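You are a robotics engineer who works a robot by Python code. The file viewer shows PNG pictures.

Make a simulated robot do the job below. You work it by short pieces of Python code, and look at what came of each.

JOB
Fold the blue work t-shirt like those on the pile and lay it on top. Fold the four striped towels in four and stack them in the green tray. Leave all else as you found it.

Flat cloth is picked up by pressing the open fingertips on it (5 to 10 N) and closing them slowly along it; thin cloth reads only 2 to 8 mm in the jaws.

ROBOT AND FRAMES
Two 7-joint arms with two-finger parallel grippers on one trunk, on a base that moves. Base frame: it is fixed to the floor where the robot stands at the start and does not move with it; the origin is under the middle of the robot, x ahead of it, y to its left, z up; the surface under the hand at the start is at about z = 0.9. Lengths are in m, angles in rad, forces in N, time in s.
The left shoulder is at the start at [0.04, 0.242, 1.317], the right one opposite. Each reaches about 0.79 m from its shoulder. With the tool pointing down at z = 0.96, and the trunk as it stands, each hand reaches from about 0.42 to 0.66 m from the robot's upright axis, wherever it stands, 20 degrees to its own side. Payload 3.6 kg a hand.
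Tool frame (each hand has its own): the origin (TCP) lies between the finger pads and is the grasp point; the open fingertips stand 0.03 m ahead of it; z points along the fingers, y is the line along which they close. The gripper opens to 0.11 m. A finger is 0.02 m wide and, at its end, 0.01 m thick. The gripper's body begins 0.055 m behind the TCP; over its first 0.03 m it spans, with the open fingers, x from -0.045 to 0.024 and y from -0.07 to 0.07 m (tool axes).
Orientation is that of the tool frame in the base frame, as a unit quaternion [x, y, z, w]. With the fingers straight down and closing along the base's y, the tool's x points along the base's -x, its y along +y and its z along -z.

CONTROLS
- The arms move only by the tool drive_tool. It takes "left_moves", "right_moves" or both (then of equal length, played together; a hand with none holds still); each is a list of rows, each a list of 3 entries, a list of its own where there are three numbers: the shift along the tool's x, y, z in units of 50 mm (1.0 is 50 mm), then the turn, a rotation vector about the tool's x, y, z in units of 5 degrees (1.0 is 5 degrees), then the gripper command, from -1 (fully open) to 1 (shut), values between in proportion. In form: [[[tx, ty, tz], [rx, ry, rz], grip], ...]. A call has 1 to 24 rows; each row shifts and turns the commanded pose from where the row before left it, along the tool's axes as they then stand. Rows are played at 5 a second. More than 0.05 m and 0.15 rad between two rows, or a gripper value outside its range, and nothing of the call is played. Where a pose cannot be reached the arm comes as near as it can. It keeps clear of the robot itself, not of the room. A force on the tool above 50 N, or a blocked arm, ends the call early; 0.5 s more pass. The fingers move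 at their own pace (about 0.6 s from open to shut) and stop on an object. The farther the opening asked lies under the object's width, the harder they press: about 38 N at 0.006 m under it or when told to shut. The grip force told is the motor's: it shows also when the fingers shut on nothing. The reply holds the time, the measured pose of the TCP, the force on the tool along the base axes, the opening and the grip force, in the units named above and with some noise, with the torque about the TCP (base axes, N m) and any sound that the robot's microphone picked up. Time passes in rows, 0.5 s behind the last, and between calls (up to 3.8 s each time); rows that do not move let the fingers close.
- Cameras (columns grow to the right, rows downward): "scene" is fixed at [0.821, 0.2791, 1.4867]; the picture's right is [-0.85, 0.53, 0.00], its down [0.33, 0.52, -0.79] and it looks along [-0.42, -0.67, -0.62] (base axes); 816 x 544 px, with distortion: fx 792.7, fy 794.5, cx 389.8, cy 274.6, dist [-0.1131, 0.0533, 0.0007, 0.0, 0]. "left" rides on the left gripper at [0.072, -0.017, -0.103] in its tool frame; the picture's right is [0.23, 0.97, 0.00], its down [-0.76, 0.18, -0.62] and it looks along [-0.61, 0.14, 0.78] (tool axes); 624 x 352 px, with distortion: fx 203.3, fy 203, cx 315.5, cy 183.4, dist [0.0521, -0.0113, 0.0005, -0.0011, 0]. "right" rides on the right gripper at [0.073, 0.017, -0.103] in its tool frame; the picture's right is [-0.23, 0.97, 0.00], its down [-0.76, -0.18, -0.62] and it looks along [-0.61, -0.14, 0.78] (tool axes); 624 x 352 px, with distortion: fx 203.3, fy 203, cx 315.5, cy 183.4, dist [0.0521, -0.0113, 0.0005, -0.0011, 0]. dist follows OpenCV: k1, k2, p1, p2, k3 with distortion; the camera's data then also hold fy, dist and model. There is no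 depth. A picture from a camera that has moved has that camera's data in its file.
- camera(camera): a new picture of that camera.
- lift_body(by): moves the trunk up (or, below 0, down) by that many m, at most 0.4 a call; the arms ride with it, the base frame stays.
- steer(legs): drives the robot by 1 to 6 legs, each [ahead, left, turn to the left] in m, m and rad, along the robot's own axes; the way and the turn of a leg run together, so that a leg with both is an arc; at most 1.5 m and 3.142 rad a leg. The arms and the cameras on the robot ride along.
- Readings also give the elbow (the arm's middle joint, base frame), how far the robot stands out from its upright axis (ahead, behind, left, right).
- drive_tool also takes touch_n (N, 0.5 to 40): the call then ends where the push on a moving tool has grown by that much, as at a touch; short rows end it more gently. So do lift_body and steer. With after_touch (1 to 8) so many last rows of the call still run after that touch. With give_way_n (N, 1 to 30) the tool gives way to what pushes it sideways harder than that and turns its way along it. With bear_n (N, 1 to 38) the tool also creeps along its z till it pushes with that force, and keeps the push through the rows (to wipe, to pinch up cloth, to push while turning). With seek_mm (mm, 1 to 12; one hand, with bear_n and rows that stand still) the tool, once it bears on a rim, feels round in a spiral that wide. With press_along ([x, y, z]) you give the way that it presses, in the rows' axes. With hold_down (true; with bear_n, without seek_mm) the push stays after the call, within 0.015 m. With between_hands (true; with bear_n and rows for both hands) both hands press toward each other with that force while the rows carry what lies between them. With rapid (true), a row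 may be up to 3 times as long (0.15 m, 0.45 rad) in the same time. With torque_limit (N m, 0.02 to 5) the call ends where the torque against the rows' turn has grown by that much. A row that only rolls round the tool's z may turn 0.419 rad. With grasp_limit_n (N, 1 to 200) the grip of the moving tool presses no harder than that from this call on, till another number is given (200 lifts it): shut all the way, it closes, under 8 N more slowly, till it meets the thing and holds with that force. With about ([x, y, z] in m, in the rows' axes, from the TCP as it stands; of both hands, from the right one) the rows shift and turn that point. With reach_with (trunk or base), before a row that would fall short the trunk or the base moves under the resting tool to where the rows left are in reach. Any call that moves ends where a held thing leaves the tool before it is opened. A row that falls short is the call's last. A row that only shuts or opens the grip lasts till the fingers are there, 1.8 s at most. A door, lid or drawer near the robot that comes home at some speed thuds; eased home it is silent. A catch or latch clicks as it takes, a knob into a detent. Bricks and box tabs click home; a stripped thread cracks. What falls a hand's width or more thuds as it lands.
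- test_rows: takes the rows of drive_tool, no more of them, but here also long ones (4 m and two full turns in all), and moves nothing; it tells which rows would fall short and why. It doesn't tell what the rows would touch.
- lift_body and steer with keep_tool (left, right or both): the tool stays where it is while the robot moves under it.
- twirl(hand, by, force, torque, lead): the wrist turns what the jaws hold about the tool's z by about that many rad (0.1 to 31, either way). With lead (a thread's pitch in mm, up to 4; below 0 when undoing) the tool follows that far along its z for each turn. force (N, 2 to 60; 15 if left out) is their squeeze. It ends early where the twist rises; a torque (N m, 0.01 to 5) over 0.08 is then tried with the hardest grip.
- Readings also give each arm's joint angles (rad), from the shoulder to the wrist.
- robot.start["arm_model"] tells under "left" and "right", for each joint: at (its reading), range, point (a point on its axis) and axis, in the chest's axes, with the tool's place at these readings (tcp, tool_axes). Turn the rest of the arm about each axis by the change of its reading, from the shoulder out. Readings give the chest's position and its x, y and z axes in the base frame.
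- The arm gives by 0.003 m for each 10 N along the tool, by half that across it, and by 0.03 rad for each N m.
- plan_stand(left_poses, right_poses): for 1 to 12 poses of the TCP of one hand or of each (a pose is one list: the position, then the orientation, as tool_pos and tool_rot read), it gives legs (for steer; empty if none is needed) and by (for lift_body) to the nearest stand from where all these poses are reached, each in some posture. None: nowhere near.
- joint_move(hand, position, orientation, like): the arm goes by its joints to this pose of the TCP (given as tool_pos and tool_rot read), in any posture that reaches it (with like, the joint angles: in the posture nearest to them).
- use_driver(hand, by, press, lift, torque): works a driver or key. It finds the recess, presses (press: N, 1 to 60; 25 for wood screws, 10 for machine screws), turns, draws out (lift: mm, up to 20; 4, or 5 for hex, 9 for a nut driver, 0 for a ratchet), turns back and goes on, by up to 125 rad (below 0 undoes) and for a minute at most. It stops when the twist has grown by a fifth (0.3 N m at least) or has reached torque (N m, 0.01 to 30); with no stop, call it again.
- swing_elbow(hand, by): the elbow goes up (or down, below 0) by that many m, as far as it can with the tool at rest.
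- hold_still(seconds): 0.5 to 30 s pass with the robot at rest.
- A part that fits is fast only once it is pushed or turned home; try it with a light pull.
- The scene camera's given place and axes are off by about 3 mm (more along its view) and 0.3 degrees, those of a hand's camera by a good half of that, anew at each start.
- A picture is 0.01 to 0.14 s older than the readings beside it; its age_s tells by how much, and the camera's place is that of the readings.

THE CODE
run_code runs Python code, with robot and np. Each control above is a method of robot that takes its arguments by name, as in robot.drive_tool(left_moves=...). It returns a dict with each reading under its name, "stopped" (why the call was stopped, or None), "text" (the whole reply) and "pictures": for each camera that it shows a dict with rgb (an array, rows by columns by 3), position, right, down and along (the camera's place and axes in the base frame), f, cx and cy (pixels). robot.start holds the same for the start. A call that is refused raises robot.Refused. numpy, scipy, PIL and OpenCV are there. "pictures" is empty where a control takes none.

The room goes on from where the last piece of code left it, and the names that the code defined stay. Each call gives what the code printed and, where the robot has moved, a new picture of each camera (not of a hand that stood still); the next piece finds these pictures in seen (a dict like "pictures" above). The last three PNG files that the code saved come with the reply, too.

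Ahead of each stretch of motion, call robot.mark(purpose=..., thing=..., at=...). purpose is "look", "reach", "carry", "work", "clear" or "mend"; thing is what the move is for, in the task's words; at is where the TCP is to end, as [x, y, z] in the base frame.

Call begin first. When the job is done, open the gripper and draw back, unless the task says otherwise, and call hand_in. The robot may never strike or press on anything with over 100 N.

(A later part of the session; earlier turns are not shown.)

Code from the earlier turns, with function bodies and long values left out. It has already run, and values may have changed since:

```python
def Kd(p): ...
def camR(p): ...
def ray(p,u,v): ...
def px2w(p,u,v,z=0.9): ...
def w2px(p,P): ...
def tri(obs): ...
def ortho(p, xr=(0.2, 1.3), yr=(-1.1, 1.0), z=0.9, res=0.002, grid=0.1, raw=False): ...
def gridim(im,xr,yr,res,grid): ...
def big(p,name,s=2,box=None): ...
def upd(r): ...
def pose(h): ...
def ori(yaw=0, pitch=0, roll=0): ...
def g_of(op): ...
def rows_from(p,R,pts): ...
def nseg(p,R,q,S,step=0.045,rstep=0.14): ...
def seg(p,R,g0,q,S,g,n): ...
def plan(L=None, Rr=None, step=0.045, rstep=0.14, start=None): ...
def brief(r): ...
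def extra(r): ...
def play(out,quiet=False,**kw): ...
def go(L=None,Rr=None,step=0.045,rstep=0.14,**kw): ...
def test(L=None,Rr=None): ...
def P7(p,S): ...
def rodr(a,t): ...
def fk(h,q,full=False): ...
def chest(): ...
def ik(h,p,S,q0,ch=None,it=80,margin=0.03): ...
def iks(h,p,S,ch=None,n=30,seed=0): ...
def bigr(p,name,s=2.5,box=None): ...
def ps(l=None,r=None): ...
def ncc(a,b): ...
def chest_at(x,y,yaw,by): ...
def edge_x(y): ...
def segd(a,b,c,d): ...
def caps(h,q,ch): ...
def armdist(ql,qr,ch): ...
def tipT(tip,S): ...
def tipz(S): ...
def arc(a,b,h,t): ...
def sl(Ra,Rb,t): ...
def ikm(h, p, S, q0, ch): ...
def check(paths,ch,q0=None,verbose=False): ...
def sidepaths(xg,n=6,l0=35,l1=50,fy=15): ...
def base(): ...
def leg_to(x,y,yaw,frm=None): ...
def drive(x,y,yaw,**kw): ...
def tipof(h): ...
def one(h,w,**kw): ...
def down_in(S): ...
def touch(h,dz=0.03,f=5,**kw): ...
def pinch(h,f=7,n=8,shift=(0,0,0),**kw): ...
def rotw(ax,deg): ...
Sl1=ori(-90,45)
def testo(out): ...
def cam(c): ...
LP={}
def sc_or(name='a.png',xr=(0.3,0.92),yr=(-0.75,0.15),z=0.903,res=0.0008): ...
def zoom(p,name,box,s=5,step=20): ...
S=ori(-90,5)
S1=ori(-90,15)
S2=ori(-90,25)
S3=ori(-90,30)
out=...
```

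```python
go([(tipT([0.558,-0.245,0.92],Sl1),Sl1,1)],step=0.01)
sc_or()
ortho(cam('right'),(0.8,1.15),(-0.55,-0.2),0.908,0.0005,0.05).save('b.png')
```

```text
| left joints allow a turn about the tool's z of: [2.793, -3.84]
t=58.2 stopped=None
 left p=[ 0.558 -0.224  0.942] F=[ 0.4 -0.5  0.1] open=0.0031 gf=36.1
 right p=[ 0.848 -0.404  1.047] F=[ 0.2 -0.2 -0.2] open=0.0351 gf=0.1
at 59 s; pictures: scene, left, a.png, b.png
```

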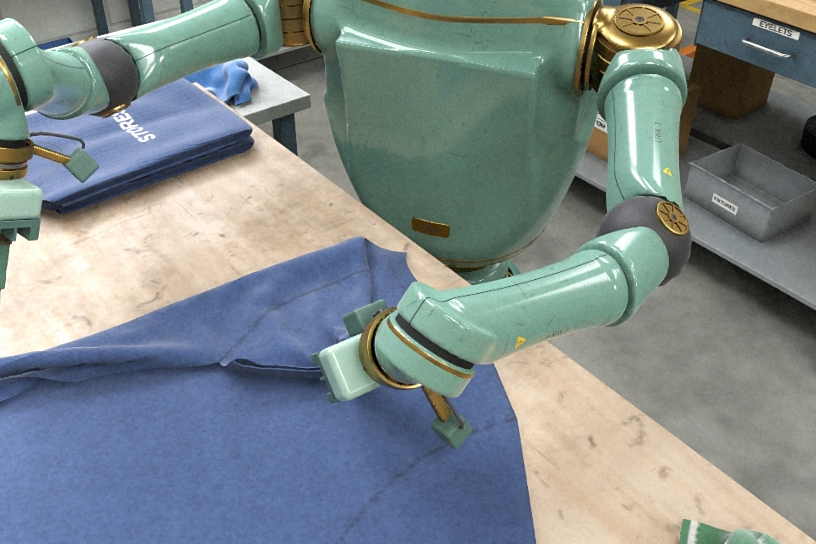

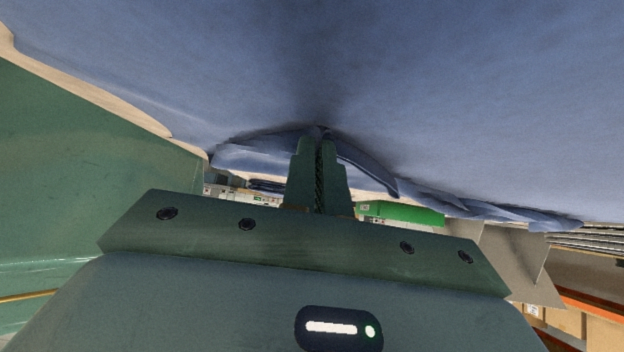

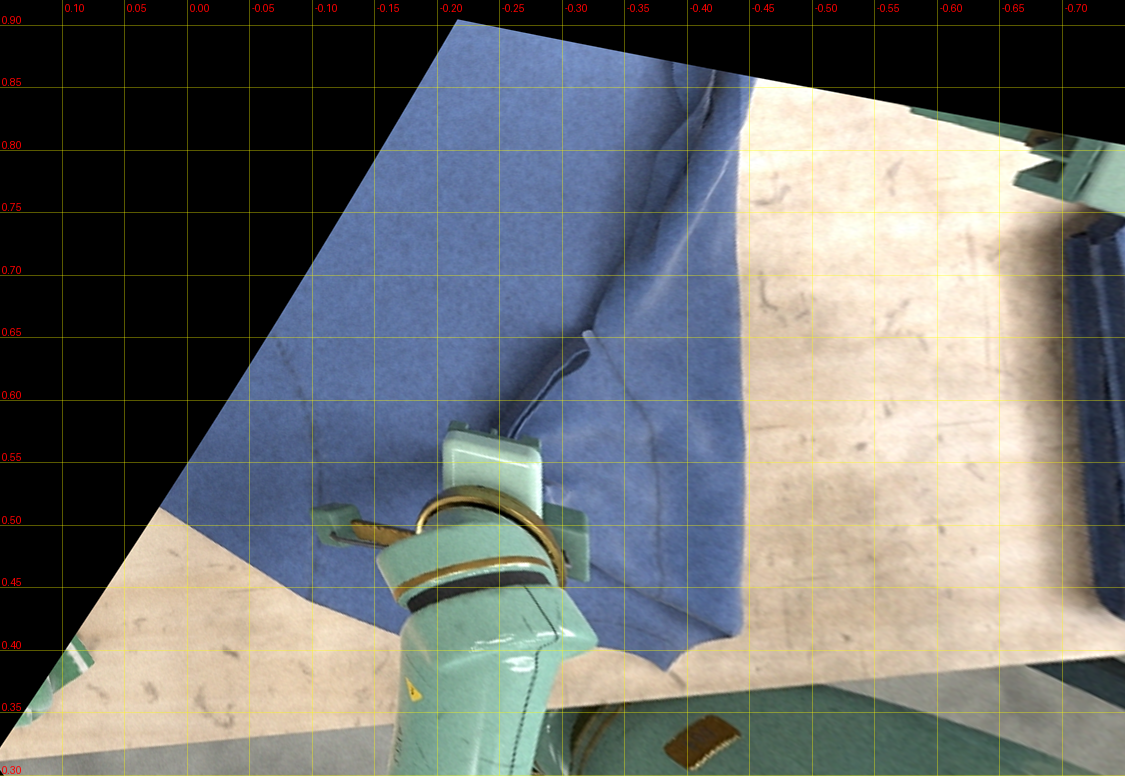

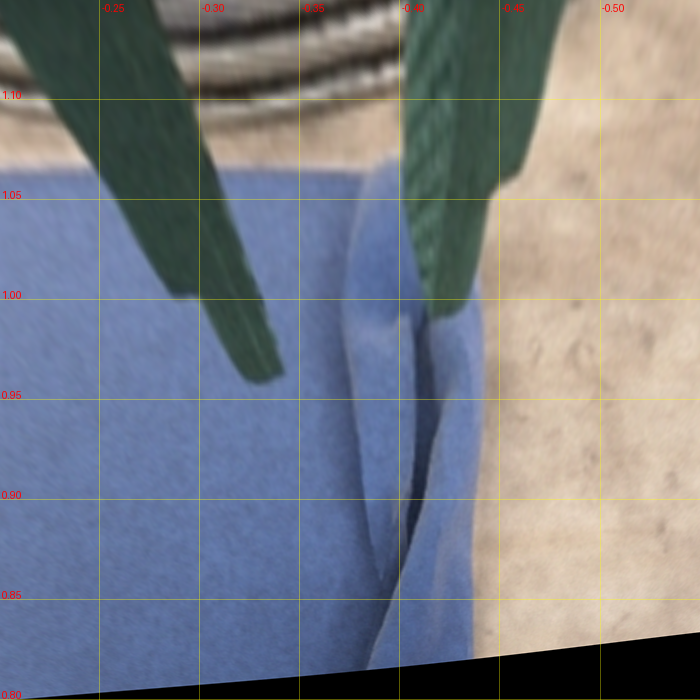

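```python
robot.mark(purpose='mend',thing='pleat at the hem of the right flap',at=list(tipT([0.97,-0.42,0.97],ori(15,35))))
S=ori(10,35)
go([(tipT([0.558,-0.243,0.921],Sl1),Sl1,g_of(0.035),3),(tipT([0.558,-0.205,0.95],Sl1),Sl1,None),(tipT([0.53,-0.14,1.03],ori(-70,30)),ori(-70,30),g_of(0.05))],
   [(tipT([0.88,-0.405,1.015],ori(18,28)),ori(18,28),g_of(0.04)),(tipT([0.91,-0.41,1.0],S),S,None),(tipT([0.955,-0.41,0.975],S),S,None)])
zoom(cam('right'),'a.png',(200,0,440,200),5)
zoom(cam('left'),'b.png',(280,60,500,230),5)
```

```text
| left joints allow a turn about the tool's z of: [3.142, -3.665] | right joints allow a turn about the tool's z of: [1.745, -4.189]
t=61.2 stopped=None
 left p=[ 0.524 -0.126  1.056] F=[ 0.3 -0.2  0. ] open=0.0498 gf=0.0
 right p=[ 0.938 -0.413  0.999] F=[ 0.2 -0.4 -0.2] open=0.0412 gf=0.1
at 61 s; pictures: scene, right, left, a.png, b.png
```

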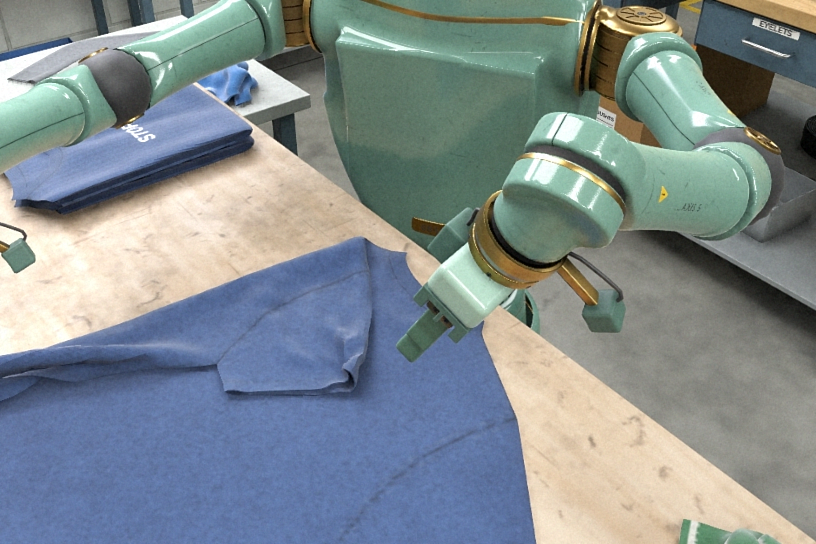

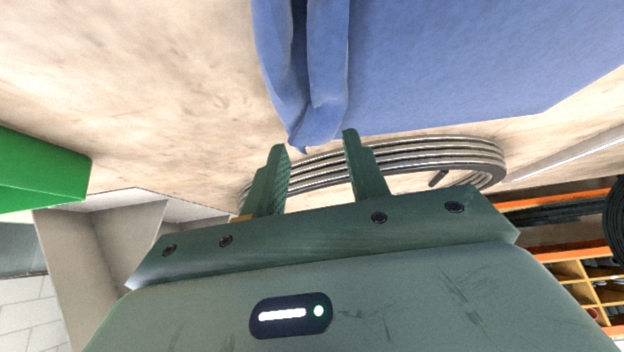

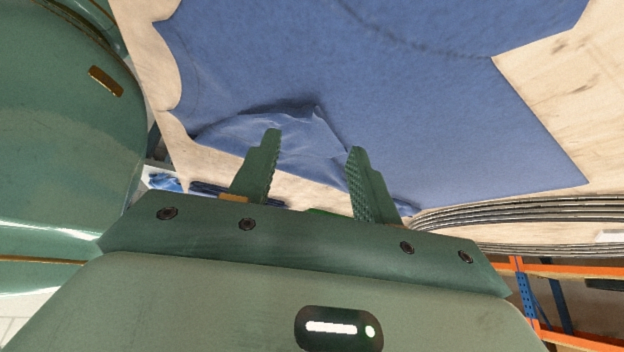

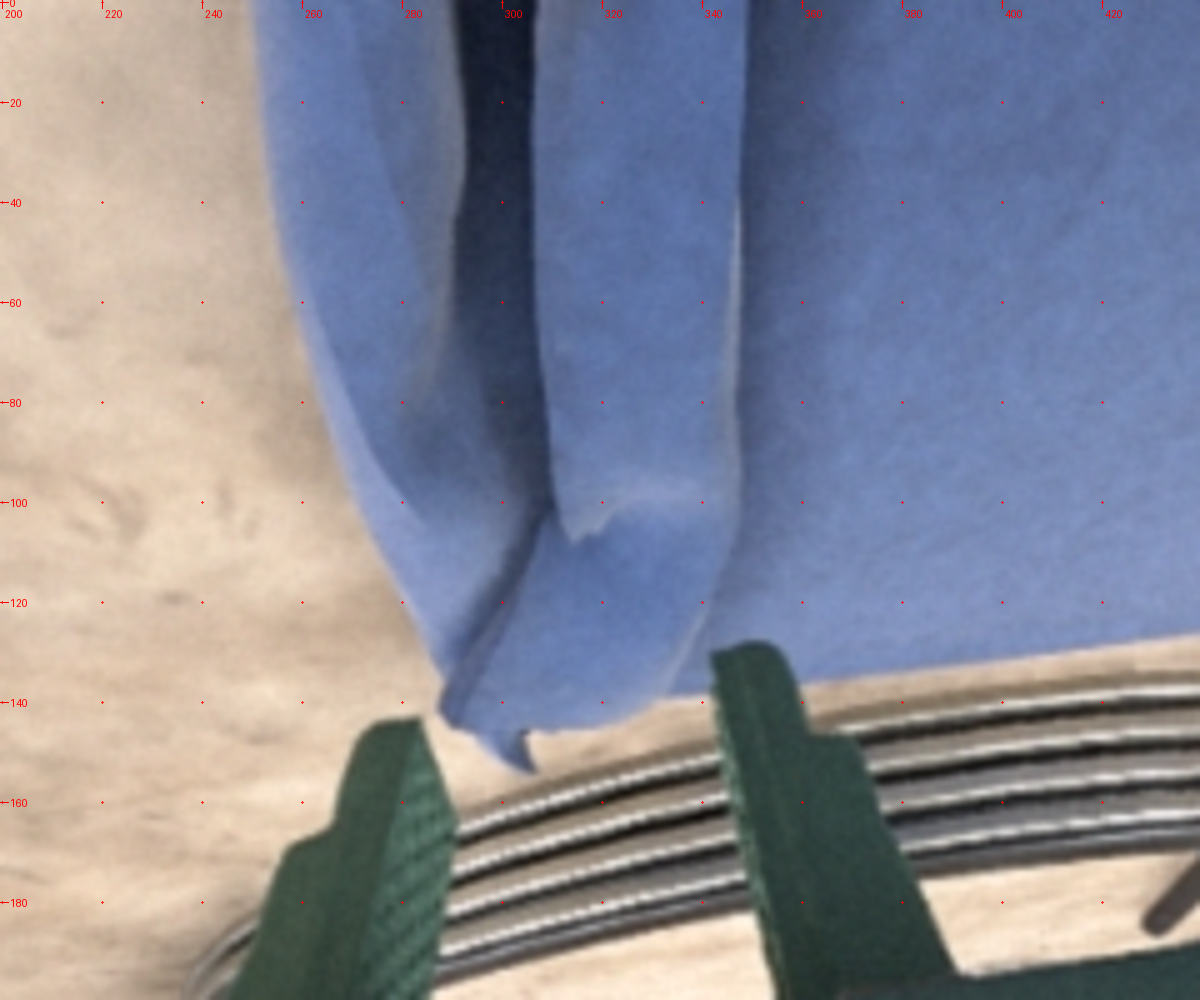

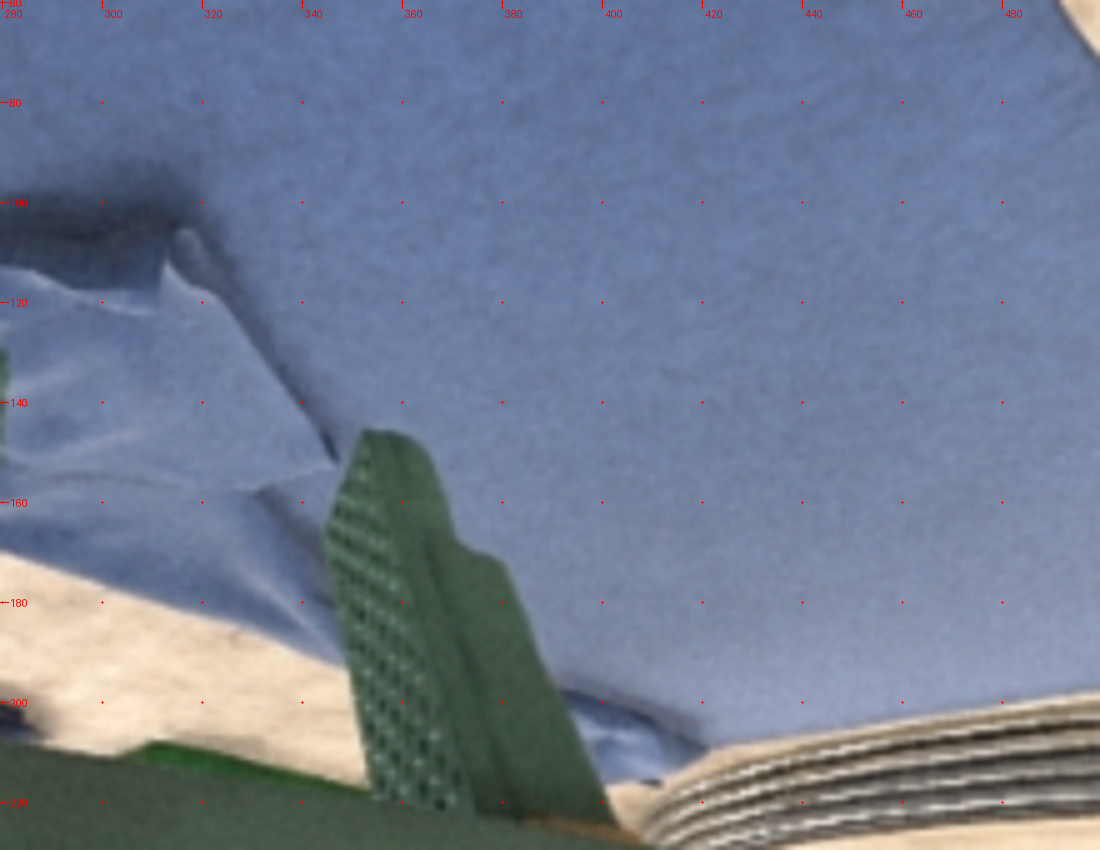

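```python
p=LP['right']
print([px2w(p,*uv,z) for uv,z in(((308,100),0.916),((347,100),0.908),((270,100),0.906),((291,40),0.918),((306,154),0.925))])
S=ori(22,45)
W=[(tipT([0.99,-0.422,0.94],S),S,1),(tipT([0.99,-0.422,0.914],S),S,1),(tipT([0.985,-0.37,0.914],S),S,1),(tipT([0.965,-0.32,0.915],S),S,1),(tipT([0.93,-0.33,0.975],ori(20,38)),ori(20,38),1)]
test(Rr=W)
```

```text
[array([ 0.971, -0.409,  0.916]), array([ 0.987, -0.37 ,  0.908]), array([ 0.977, -0.444,  0.906]), array([ 0.914, -0.417,  0.918]), array([ 1.061, -0.418,  0.925])]
every row is in reach
at 61 s; pictures: scene
```

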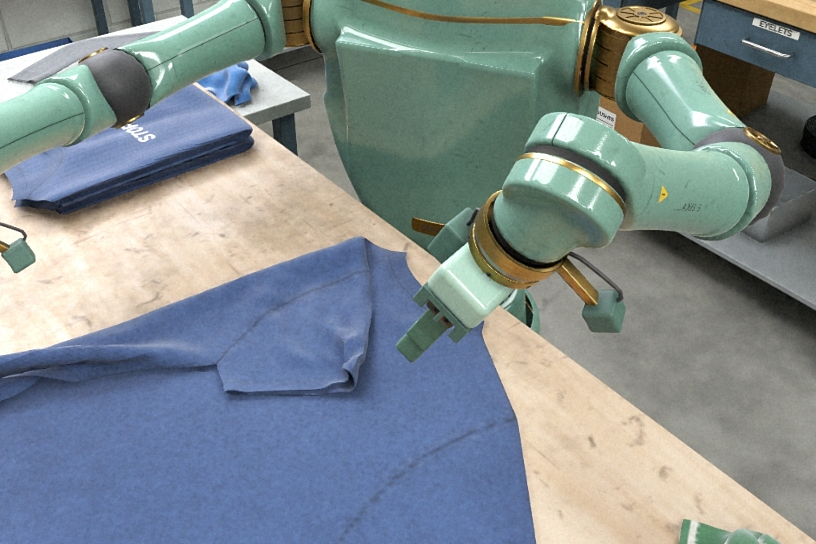

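```python
S=ori(18,45); ty=S.apply([0,1,0]); off=(0.02+0.005)*ty
W=[(tipT(np.array([0.995,-0.419,0.945])+off,S),S,g_of(0.04)),(tipT(np.array([0.995,-0.419,0.913])+off,S),S,None)]
go(Rr=W,step=0.02)
zoom(cam('right'),'a.png',(180,0,440,200),4)
go(Rr=[(tipT(np.array([0.99,-0.375,0.913])+0.6*off,S),S,g_of(0.02))],step=0.01)
zoom(cam('right'),'b.png',(180,0,440,200),4)
```

```text
| right joints allow a turn about the tool's z of: [2.094, -4.014]
t=63.0 stopped=None
 left p=[ 0.524 -0.126  1.056] F=[ 0.2  0.  -0.1] open=0.0498 gf=0.1
 right p=[ 0.967 -0.402  0.934] F=[ 0.1 -0.3 -0.1] open=0.0392 gf=0.1
  | right joints allow a turn about the tool's z of: [2.094, -4.014]
t=64.3 stopped=None
 left p=[ 0.524 -0.126  1.056] F=[ 0.2  0.2 -0.1] open=0.0498 gf=0.1
 right p=[ 0.965 -0.367  0.935] F=[ 0.2 -0.4 -0.1] open=0.0192 gf=0.1
at 64 s; pictures: scene, right, a.png, b.png
```

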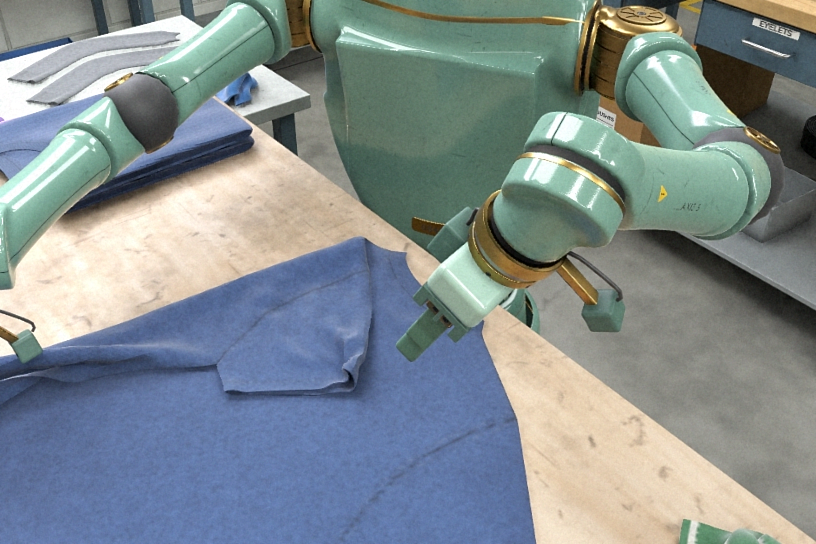

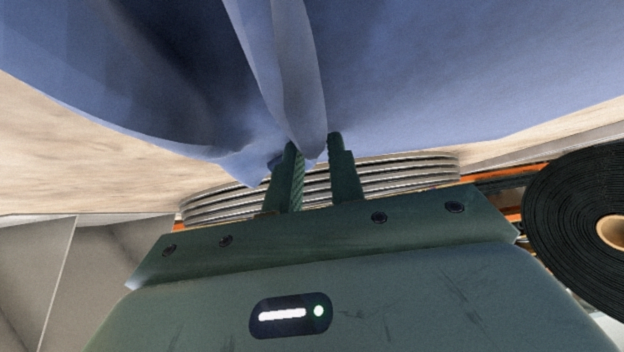

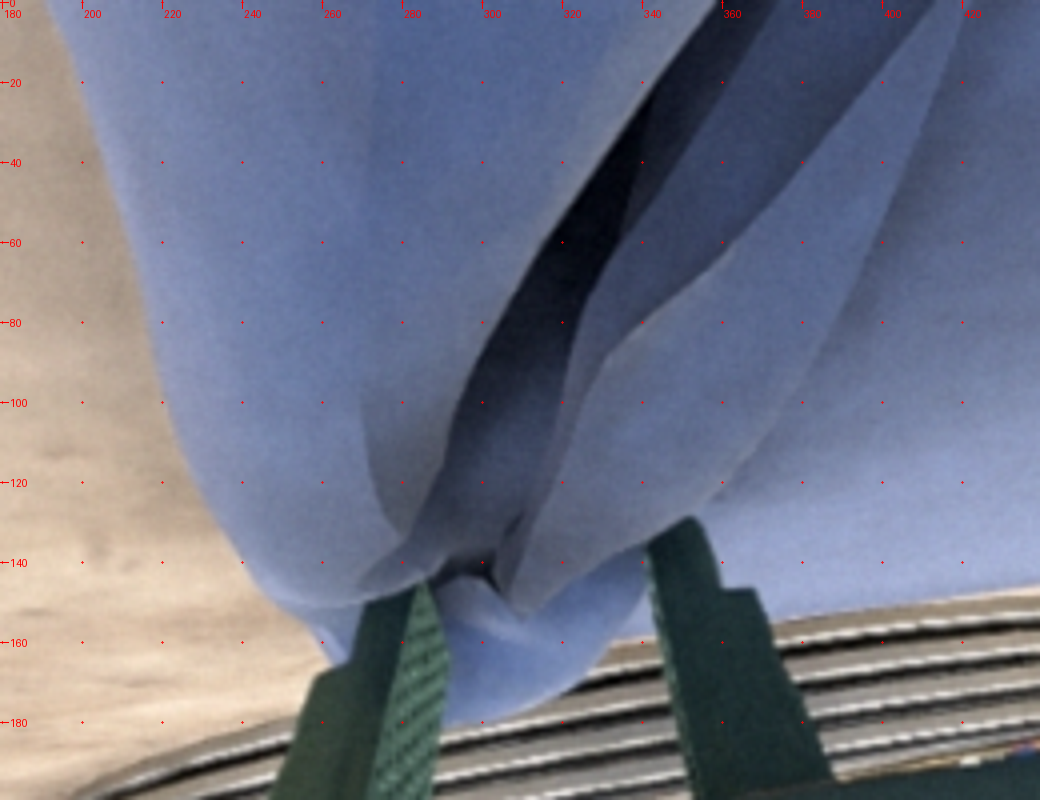

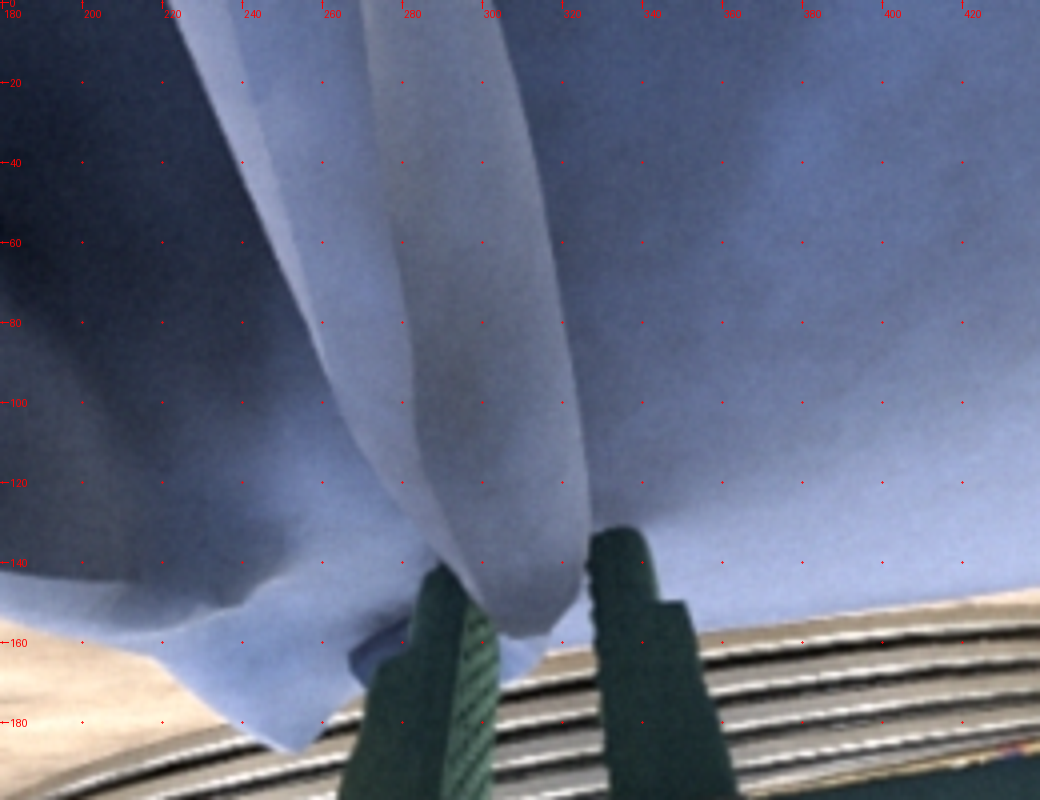

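```python
S=ori(22,45)
W=[(tipT([0.975,-0.335,0.919],S),S,g_of(0.02)),(tipT([0.95,-0.295,0.922],S),S,None)]
test(Rr=W)
go(Rr=W,step=0.012)
go(Rr=[(tipT([0.86,-0.34,1.02],ori(15,28)),ori(15,28),g_of(0.045))])
ortho(cam('right'),(0.8,1.15),(-0.55,-0.2),0.908,0.0005,0.05).save('b.png')
sc_or()
```

```text
every row is in reach
  | right joints allow a turn about the tool's z of: [0.0, 0.0]
t=66.4 stopped=None
 left p=[ 0.524 -0.126  1.056] F=[ 0.2  0.2 -0.2] open=0.0498 gf=0.0
 right p=[ 0.929 -0.305  0.942] F=[ 0.2 -0.4 -0.1] open=0.0192 gf=0.1
  | right joints allow a turn about the tool's z of: [1.571, -4.363]
t=67.8 stopped=None
 left p=[ 0.524 -0.126  1.056] F=[ 0.2  0.  -0.2] open=0.0498 gf=0.0
 right p=[ 0.849 -0.342  1.047] F=[ 0.3 -0.1 -0.4] open=0.0452 gf=0.0
at 68 s; pictures: scene, right, b.png, a.png
```

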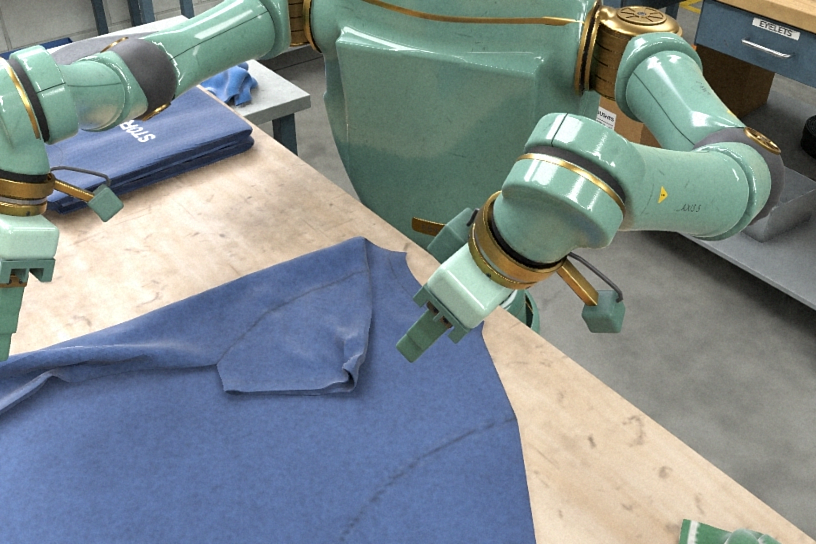

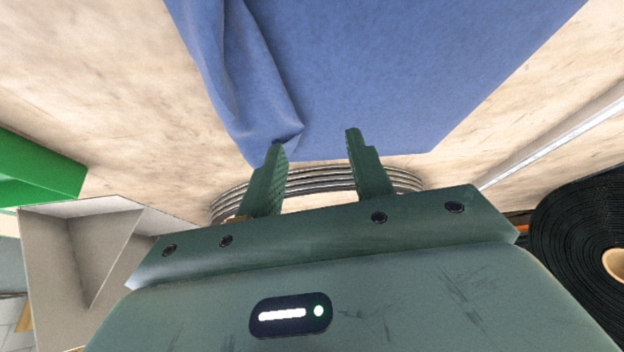

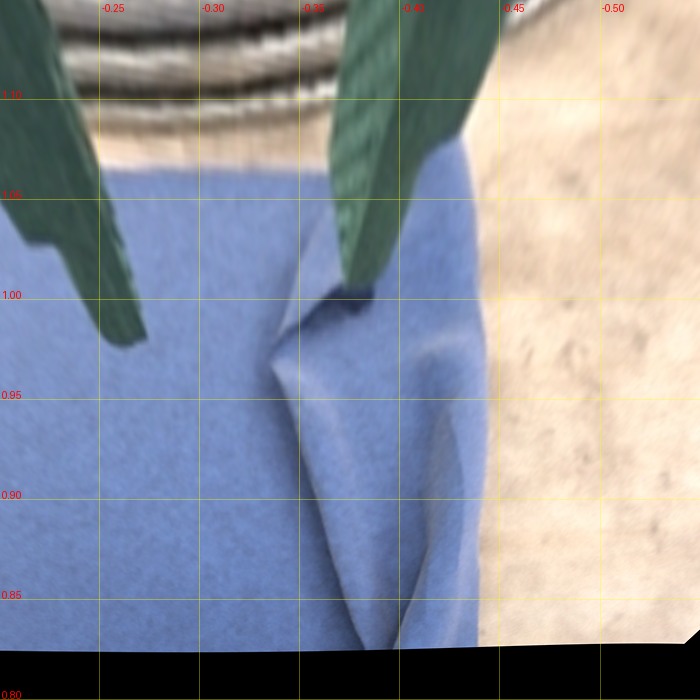

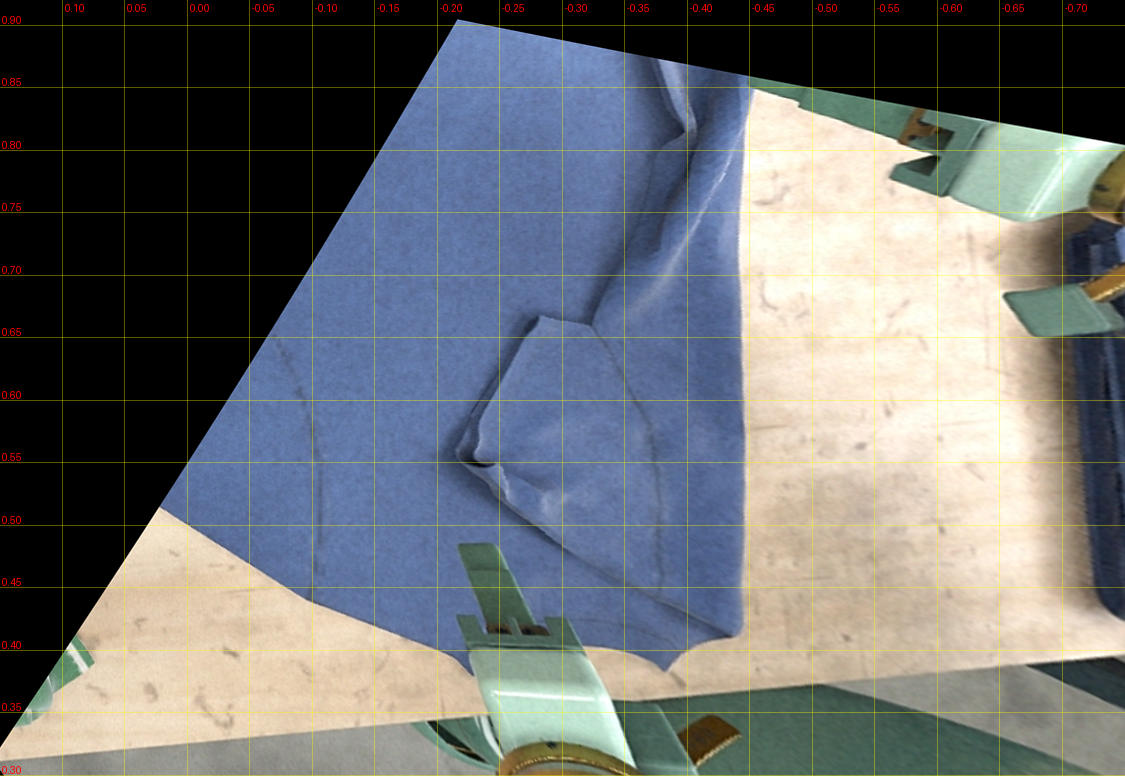

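```python
zoom(LP['scene'],'a.png',(0,300,240,450),5)
zoom(LP['right'],'b.png',(150,0,350,180),5)
zoom(cam('left'),'c.png',(280,100,460,240),6)
```

```text
at 68 s; pictures: a.png, b.png, c.png
```

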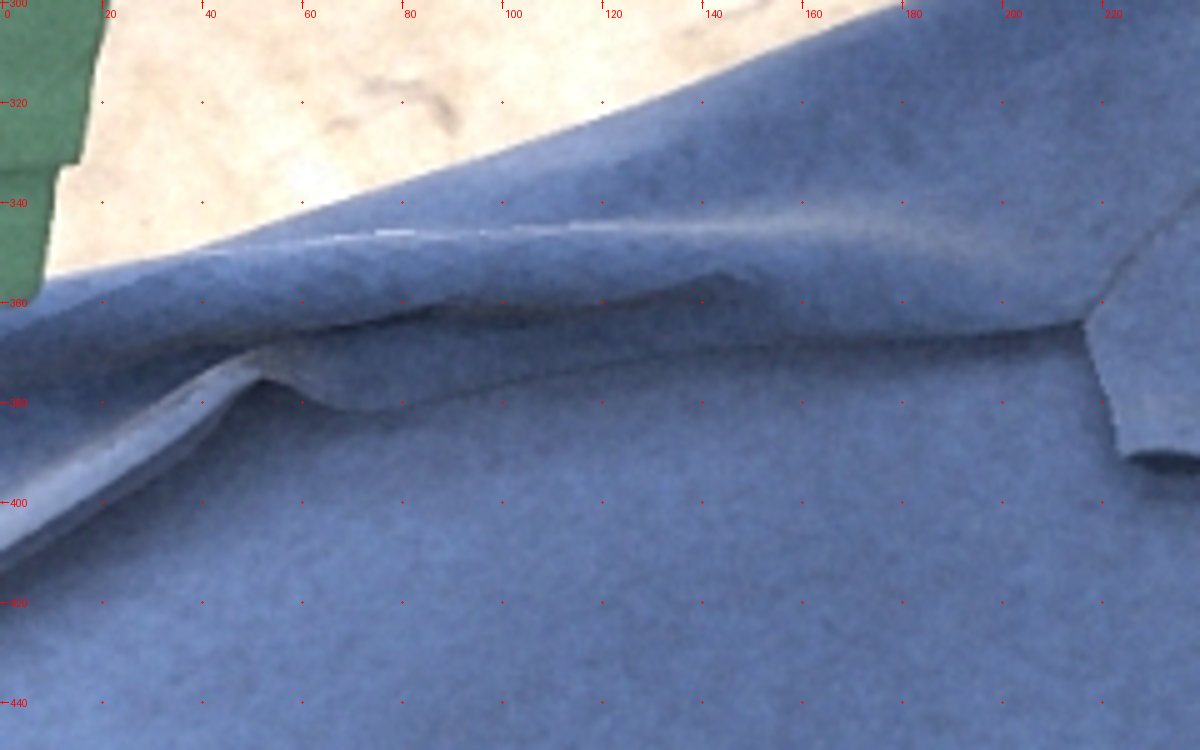

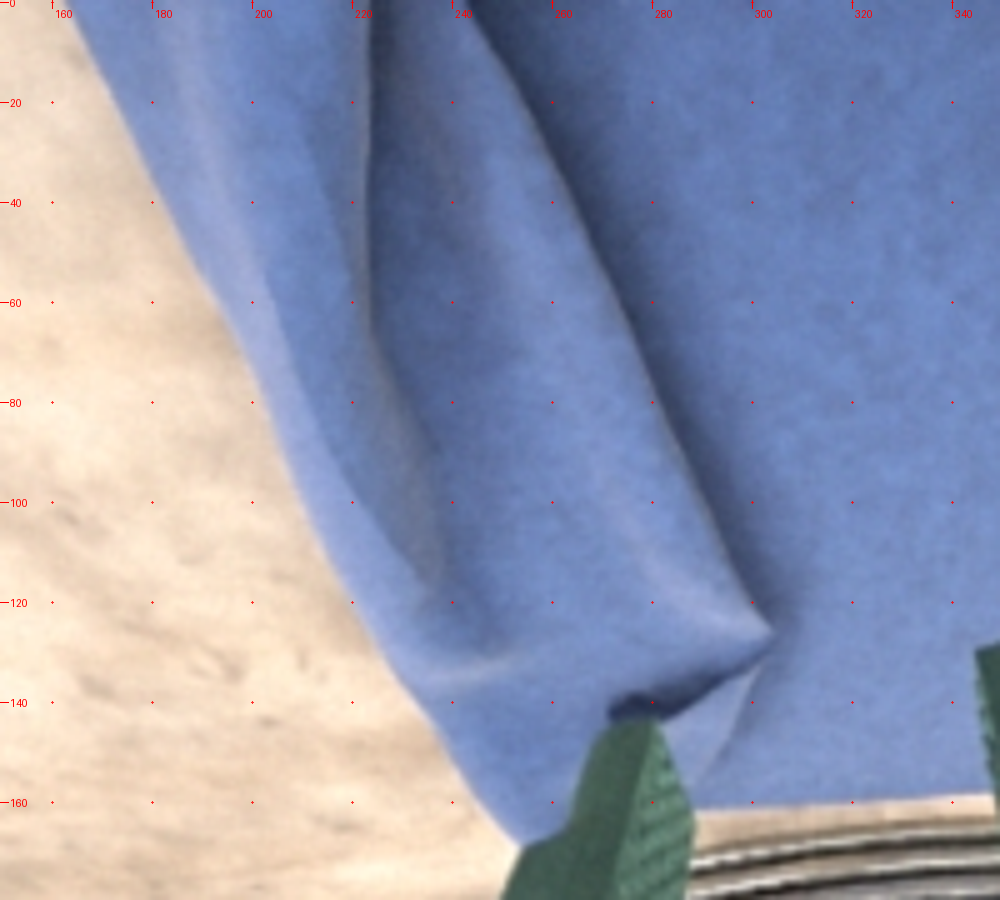

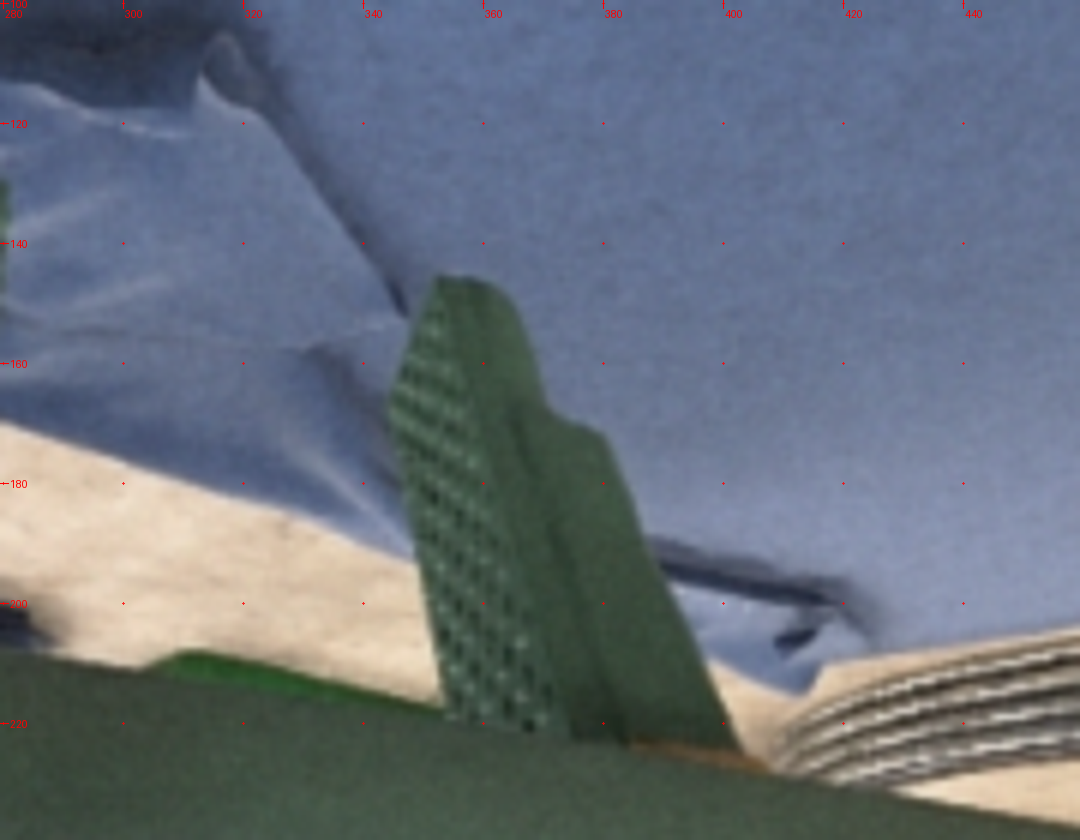

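```python
p=LP['right']
print([px2w(p,*uv,z) for uv,z in(((223,2),0.918),((245,2),0.918),((223,40),0.918),((264,40),0.918))])
S=ori(10,30); ty=S.apply([0,1,0]); off=(0.0225+0.005)*ty
robot.mark(purpose='mend',thing='pleat in the right flap',at=list(tipT([0.84,-0.31,0.917],S)))
W=[(tipT(np.array([0.84,-0.402,0.95])+off,S),S,None),(tipT(np.array([0.84,-0.402,0.911])+off,S),S,None)]
go(Rr=W,step=0.03)
zoom(cam('right'),'a.png',(180,0,440,200),4)
```

```text
[array([ 0.822, -0.395,  0.918]), array([ 0.822, -0.38 ,  0.918]), array([ 0.848, -0.404,  0.918]), array([ 0.847, -0.371,  0.918])]
  | right joints allow a turn about the tool's z of: [2.094, -4.712]
t=69.3 stopped=None
 left p=[ 0.524 -0.127  1.056] F=[0.2 0.  0. ] open=0.0498 gf=0.0
 right p=[ 0.82  -0.378  0.939] F=[ 0.2 -0.3  1.4] open=0.0452 gf=0.0
at 69 s; pictures: scene, right, a.png
```

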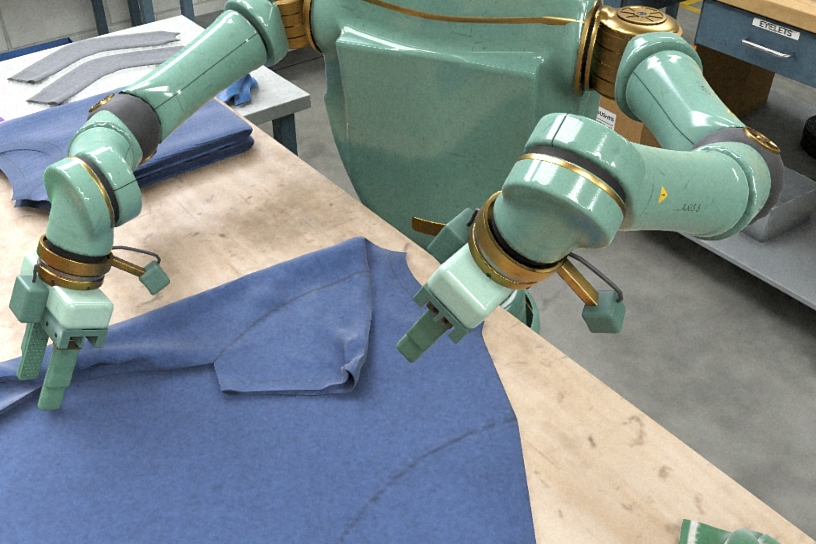

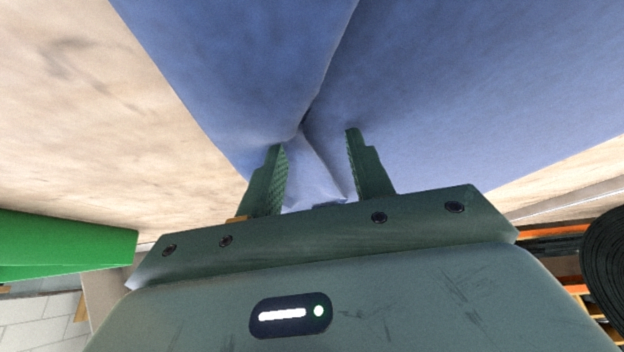

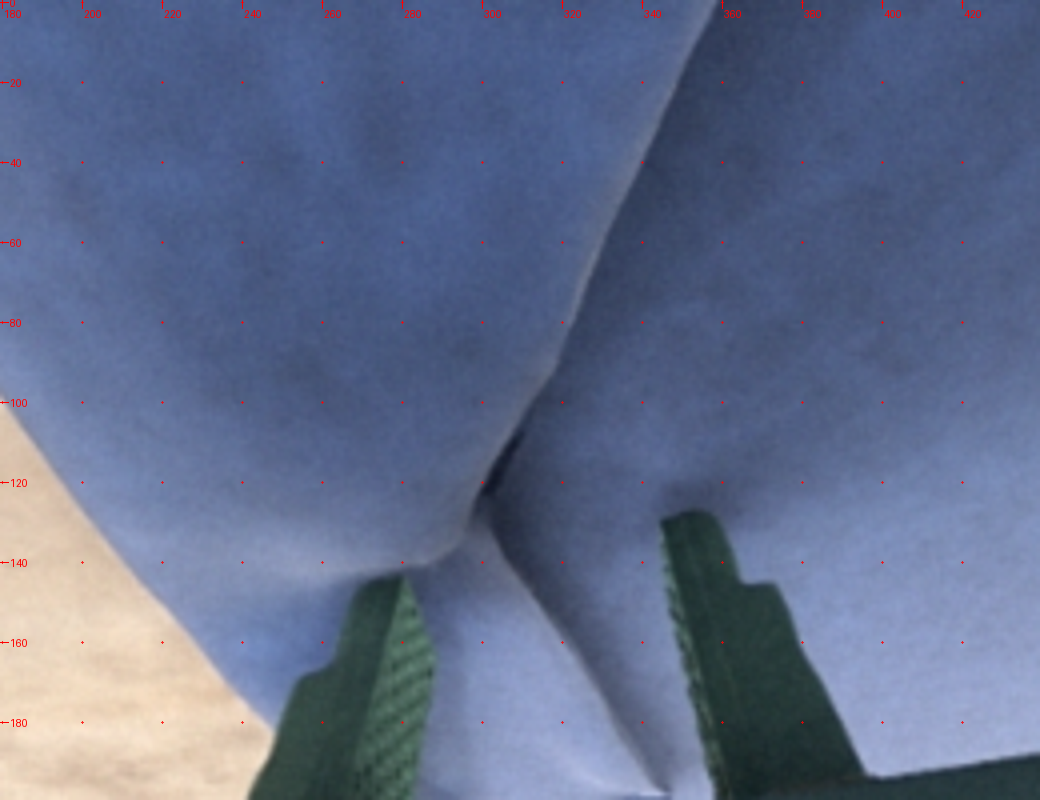

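```python
go(Rr=[(tipT(np.array([0.84,-0.375,0.912])+off,S),S,None),(tipT(np.array([0.84,-0.35,0.914])+off,S),S,None)],step=0.01)
go(Rr=[(tipT([0.83,-0.31,0.95],S),S,None),(tipT([0.72,-0.36,1.04],ori(20,20)),ori(20,20),g_of(0.05))])
ortho(cam('right'),(0.7,1.15),(-0.55,-0.2),0.908,0.0005,0.05).save('b.png')
sc_or()
```

```text
| right joints allow a turn about the tool's z of: [1.396, -4.712]
t=71.0 stopped=None
 left p=[ 0.525 -0.126  1.055] F=[ 0.1 -0.1  0.1] open=0.0498 gf=0.0
 right p=[ 0.821 -0.325  0.939] F=[ 0.3 -0.6  0.1] open=0.0452 gf=0.2
  | right joints allow a turn about the tool's z of: [1.571, -5.236]
t=73.0 stopped=None
 left p=[ 0.525 -0.126  1.055] F=[ 0.3  0.3 -0.1] open=0.0498 gf=0.1
 right p=[ 0.711 -0.364  1.067] F=[ 0.3 -0.3  0.1] open=0.0512 gf=0.0
at 73 s; pictures: scene, right, b.png, a.png
```

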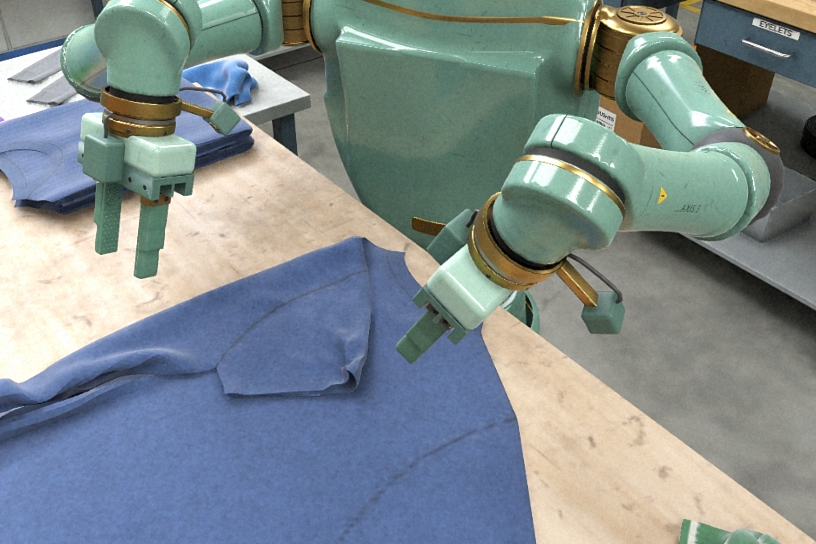

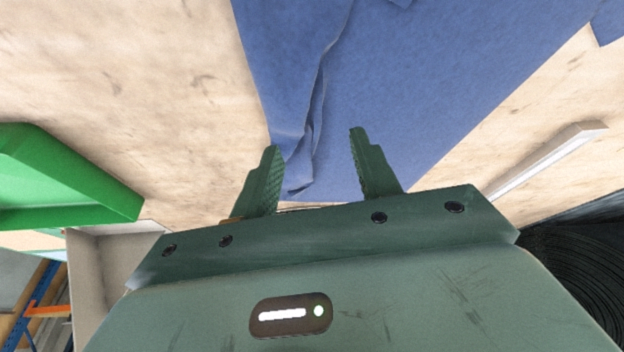

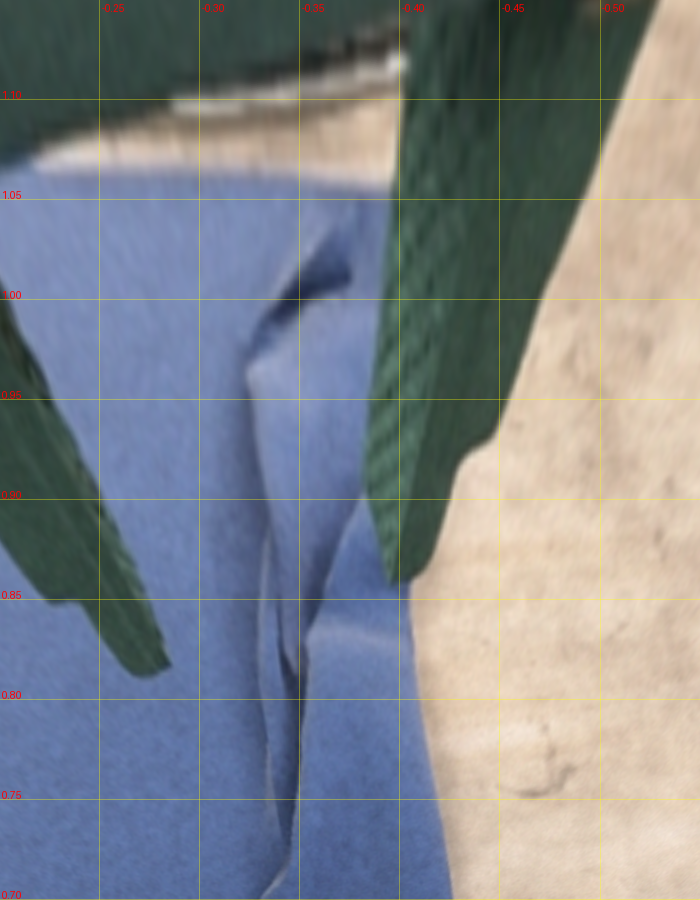

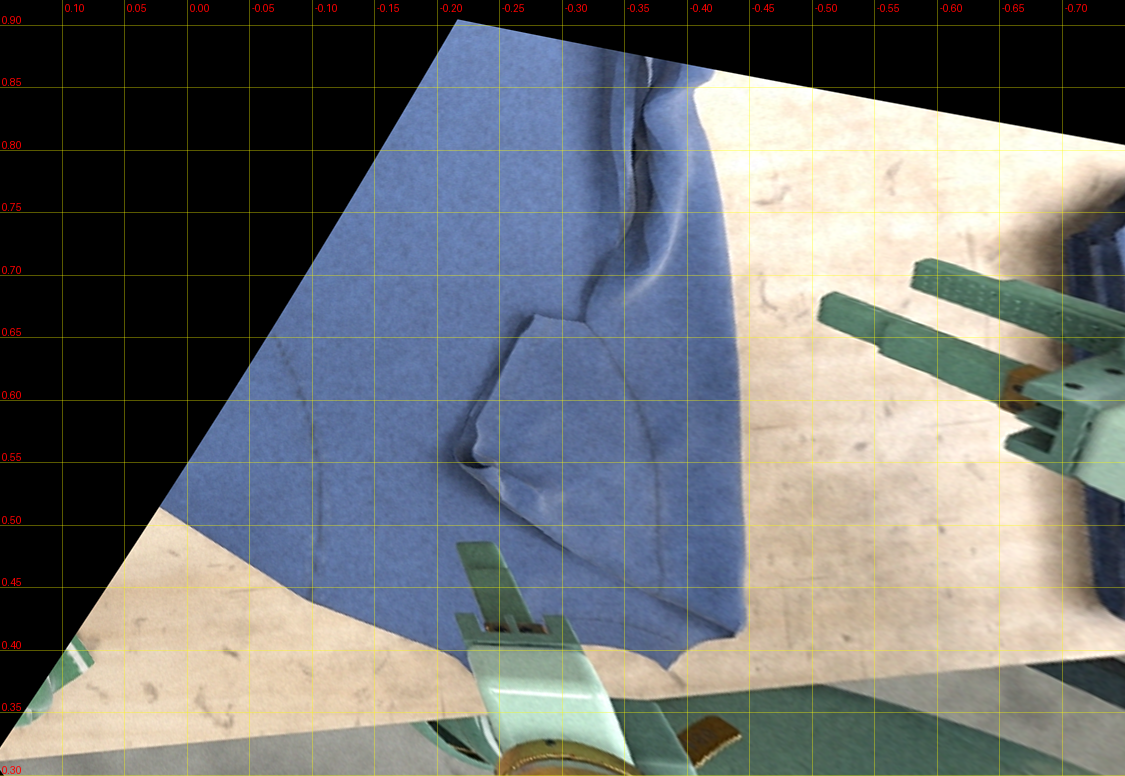

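```python
S=ori(10,25)
robot.mark(purpose='mend',thing='dent in the right fold of the blue t-shirt',at=list(tipT([0.838,-0.42,0.912],S)))
go(Rr=[(tipT([0.838,-0.378,0.945],S),S,1),(tipT([0.838,-0.378,0.926],S),S,1)])
touch('right',0.02,2.5);t=tipof('right');print(t)
go(Rr=[(tipT(t+[0,-0.043,-0.0005],S),S,1)],step=0.008)
go(Rr=[(tipT(t+[0,-0.043,0.04],S),S,1),(tipT([0.74,-0.42,1.04],ori(10,20)),ori(10,20),g_of(0.05))])
ortho(cam('right'),(0.7,1.15),(-0.55,-0.2),0.908,0.0005,0.05).save('b.png')
sc_or()
```

```text
| right joints allow a turn about the tool's z of: [1.222, -4.712]
t=74.4 stopped=None
 left p=[ 0.525 -0.126  1.056] F=[ 0.   0.1 -0.1] open=0.0498 gf=0.1
 right p=[ 0.825 -0.38   0.953] F=[ 0.1 -0.2 -0.2] open=0.0000 gf=26.0
  | right joints allow a turn about the tool's z of: [1.222, -4.712] | stopped in row 4 (right hand): the force on the tool changed by as much as was asked; the commanded pose now lies on the row's line, as far along as the tool got
t=76.0 stopped=stopped in row 4 (right hand): the force on the tool changed by as much as was asked; the commanded pose now lies on the row's line, as far along as the tool got
 left p=[ 0.524 -0.126  1.056] F=[ 0.2  0.  -0.1] open=0.0498 gf=0.0
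 right p=[ 0.824 -0.38   0.938] F=[0.6 0.  1.5] open=0.0000 gf=26.2
[ 0.836 -0.378  0.911]
  | right joints allow a turn about the tool's z of: [1.222, -4.712]
t=77.5 stopped=None
 left p=[ 0.525 -0.126  1.056] F=[ 0.2  0.  -0.2] open=0.0498 gf=0.1
 right p=[ 0.823 -0.423  0.937] F=[0.  0.7 1.6] open=0.0000 gf=26.4
  | right joints allow a turn about the tool's z of: [1.396, -5.411]
t=79.1 stopped=None
 left p=[ 0.525 -0.126  1.056] F=[ 0.2 -0.1 -0.2] open=0.0498 gf=0.1
 right p=[ 0.732 -0.421  1.068] F=[ 0.3 -0.3 -0.2] open=0.0500 gf=0.0
at 79 s; pictures: scene, right, b.png, a.png
```

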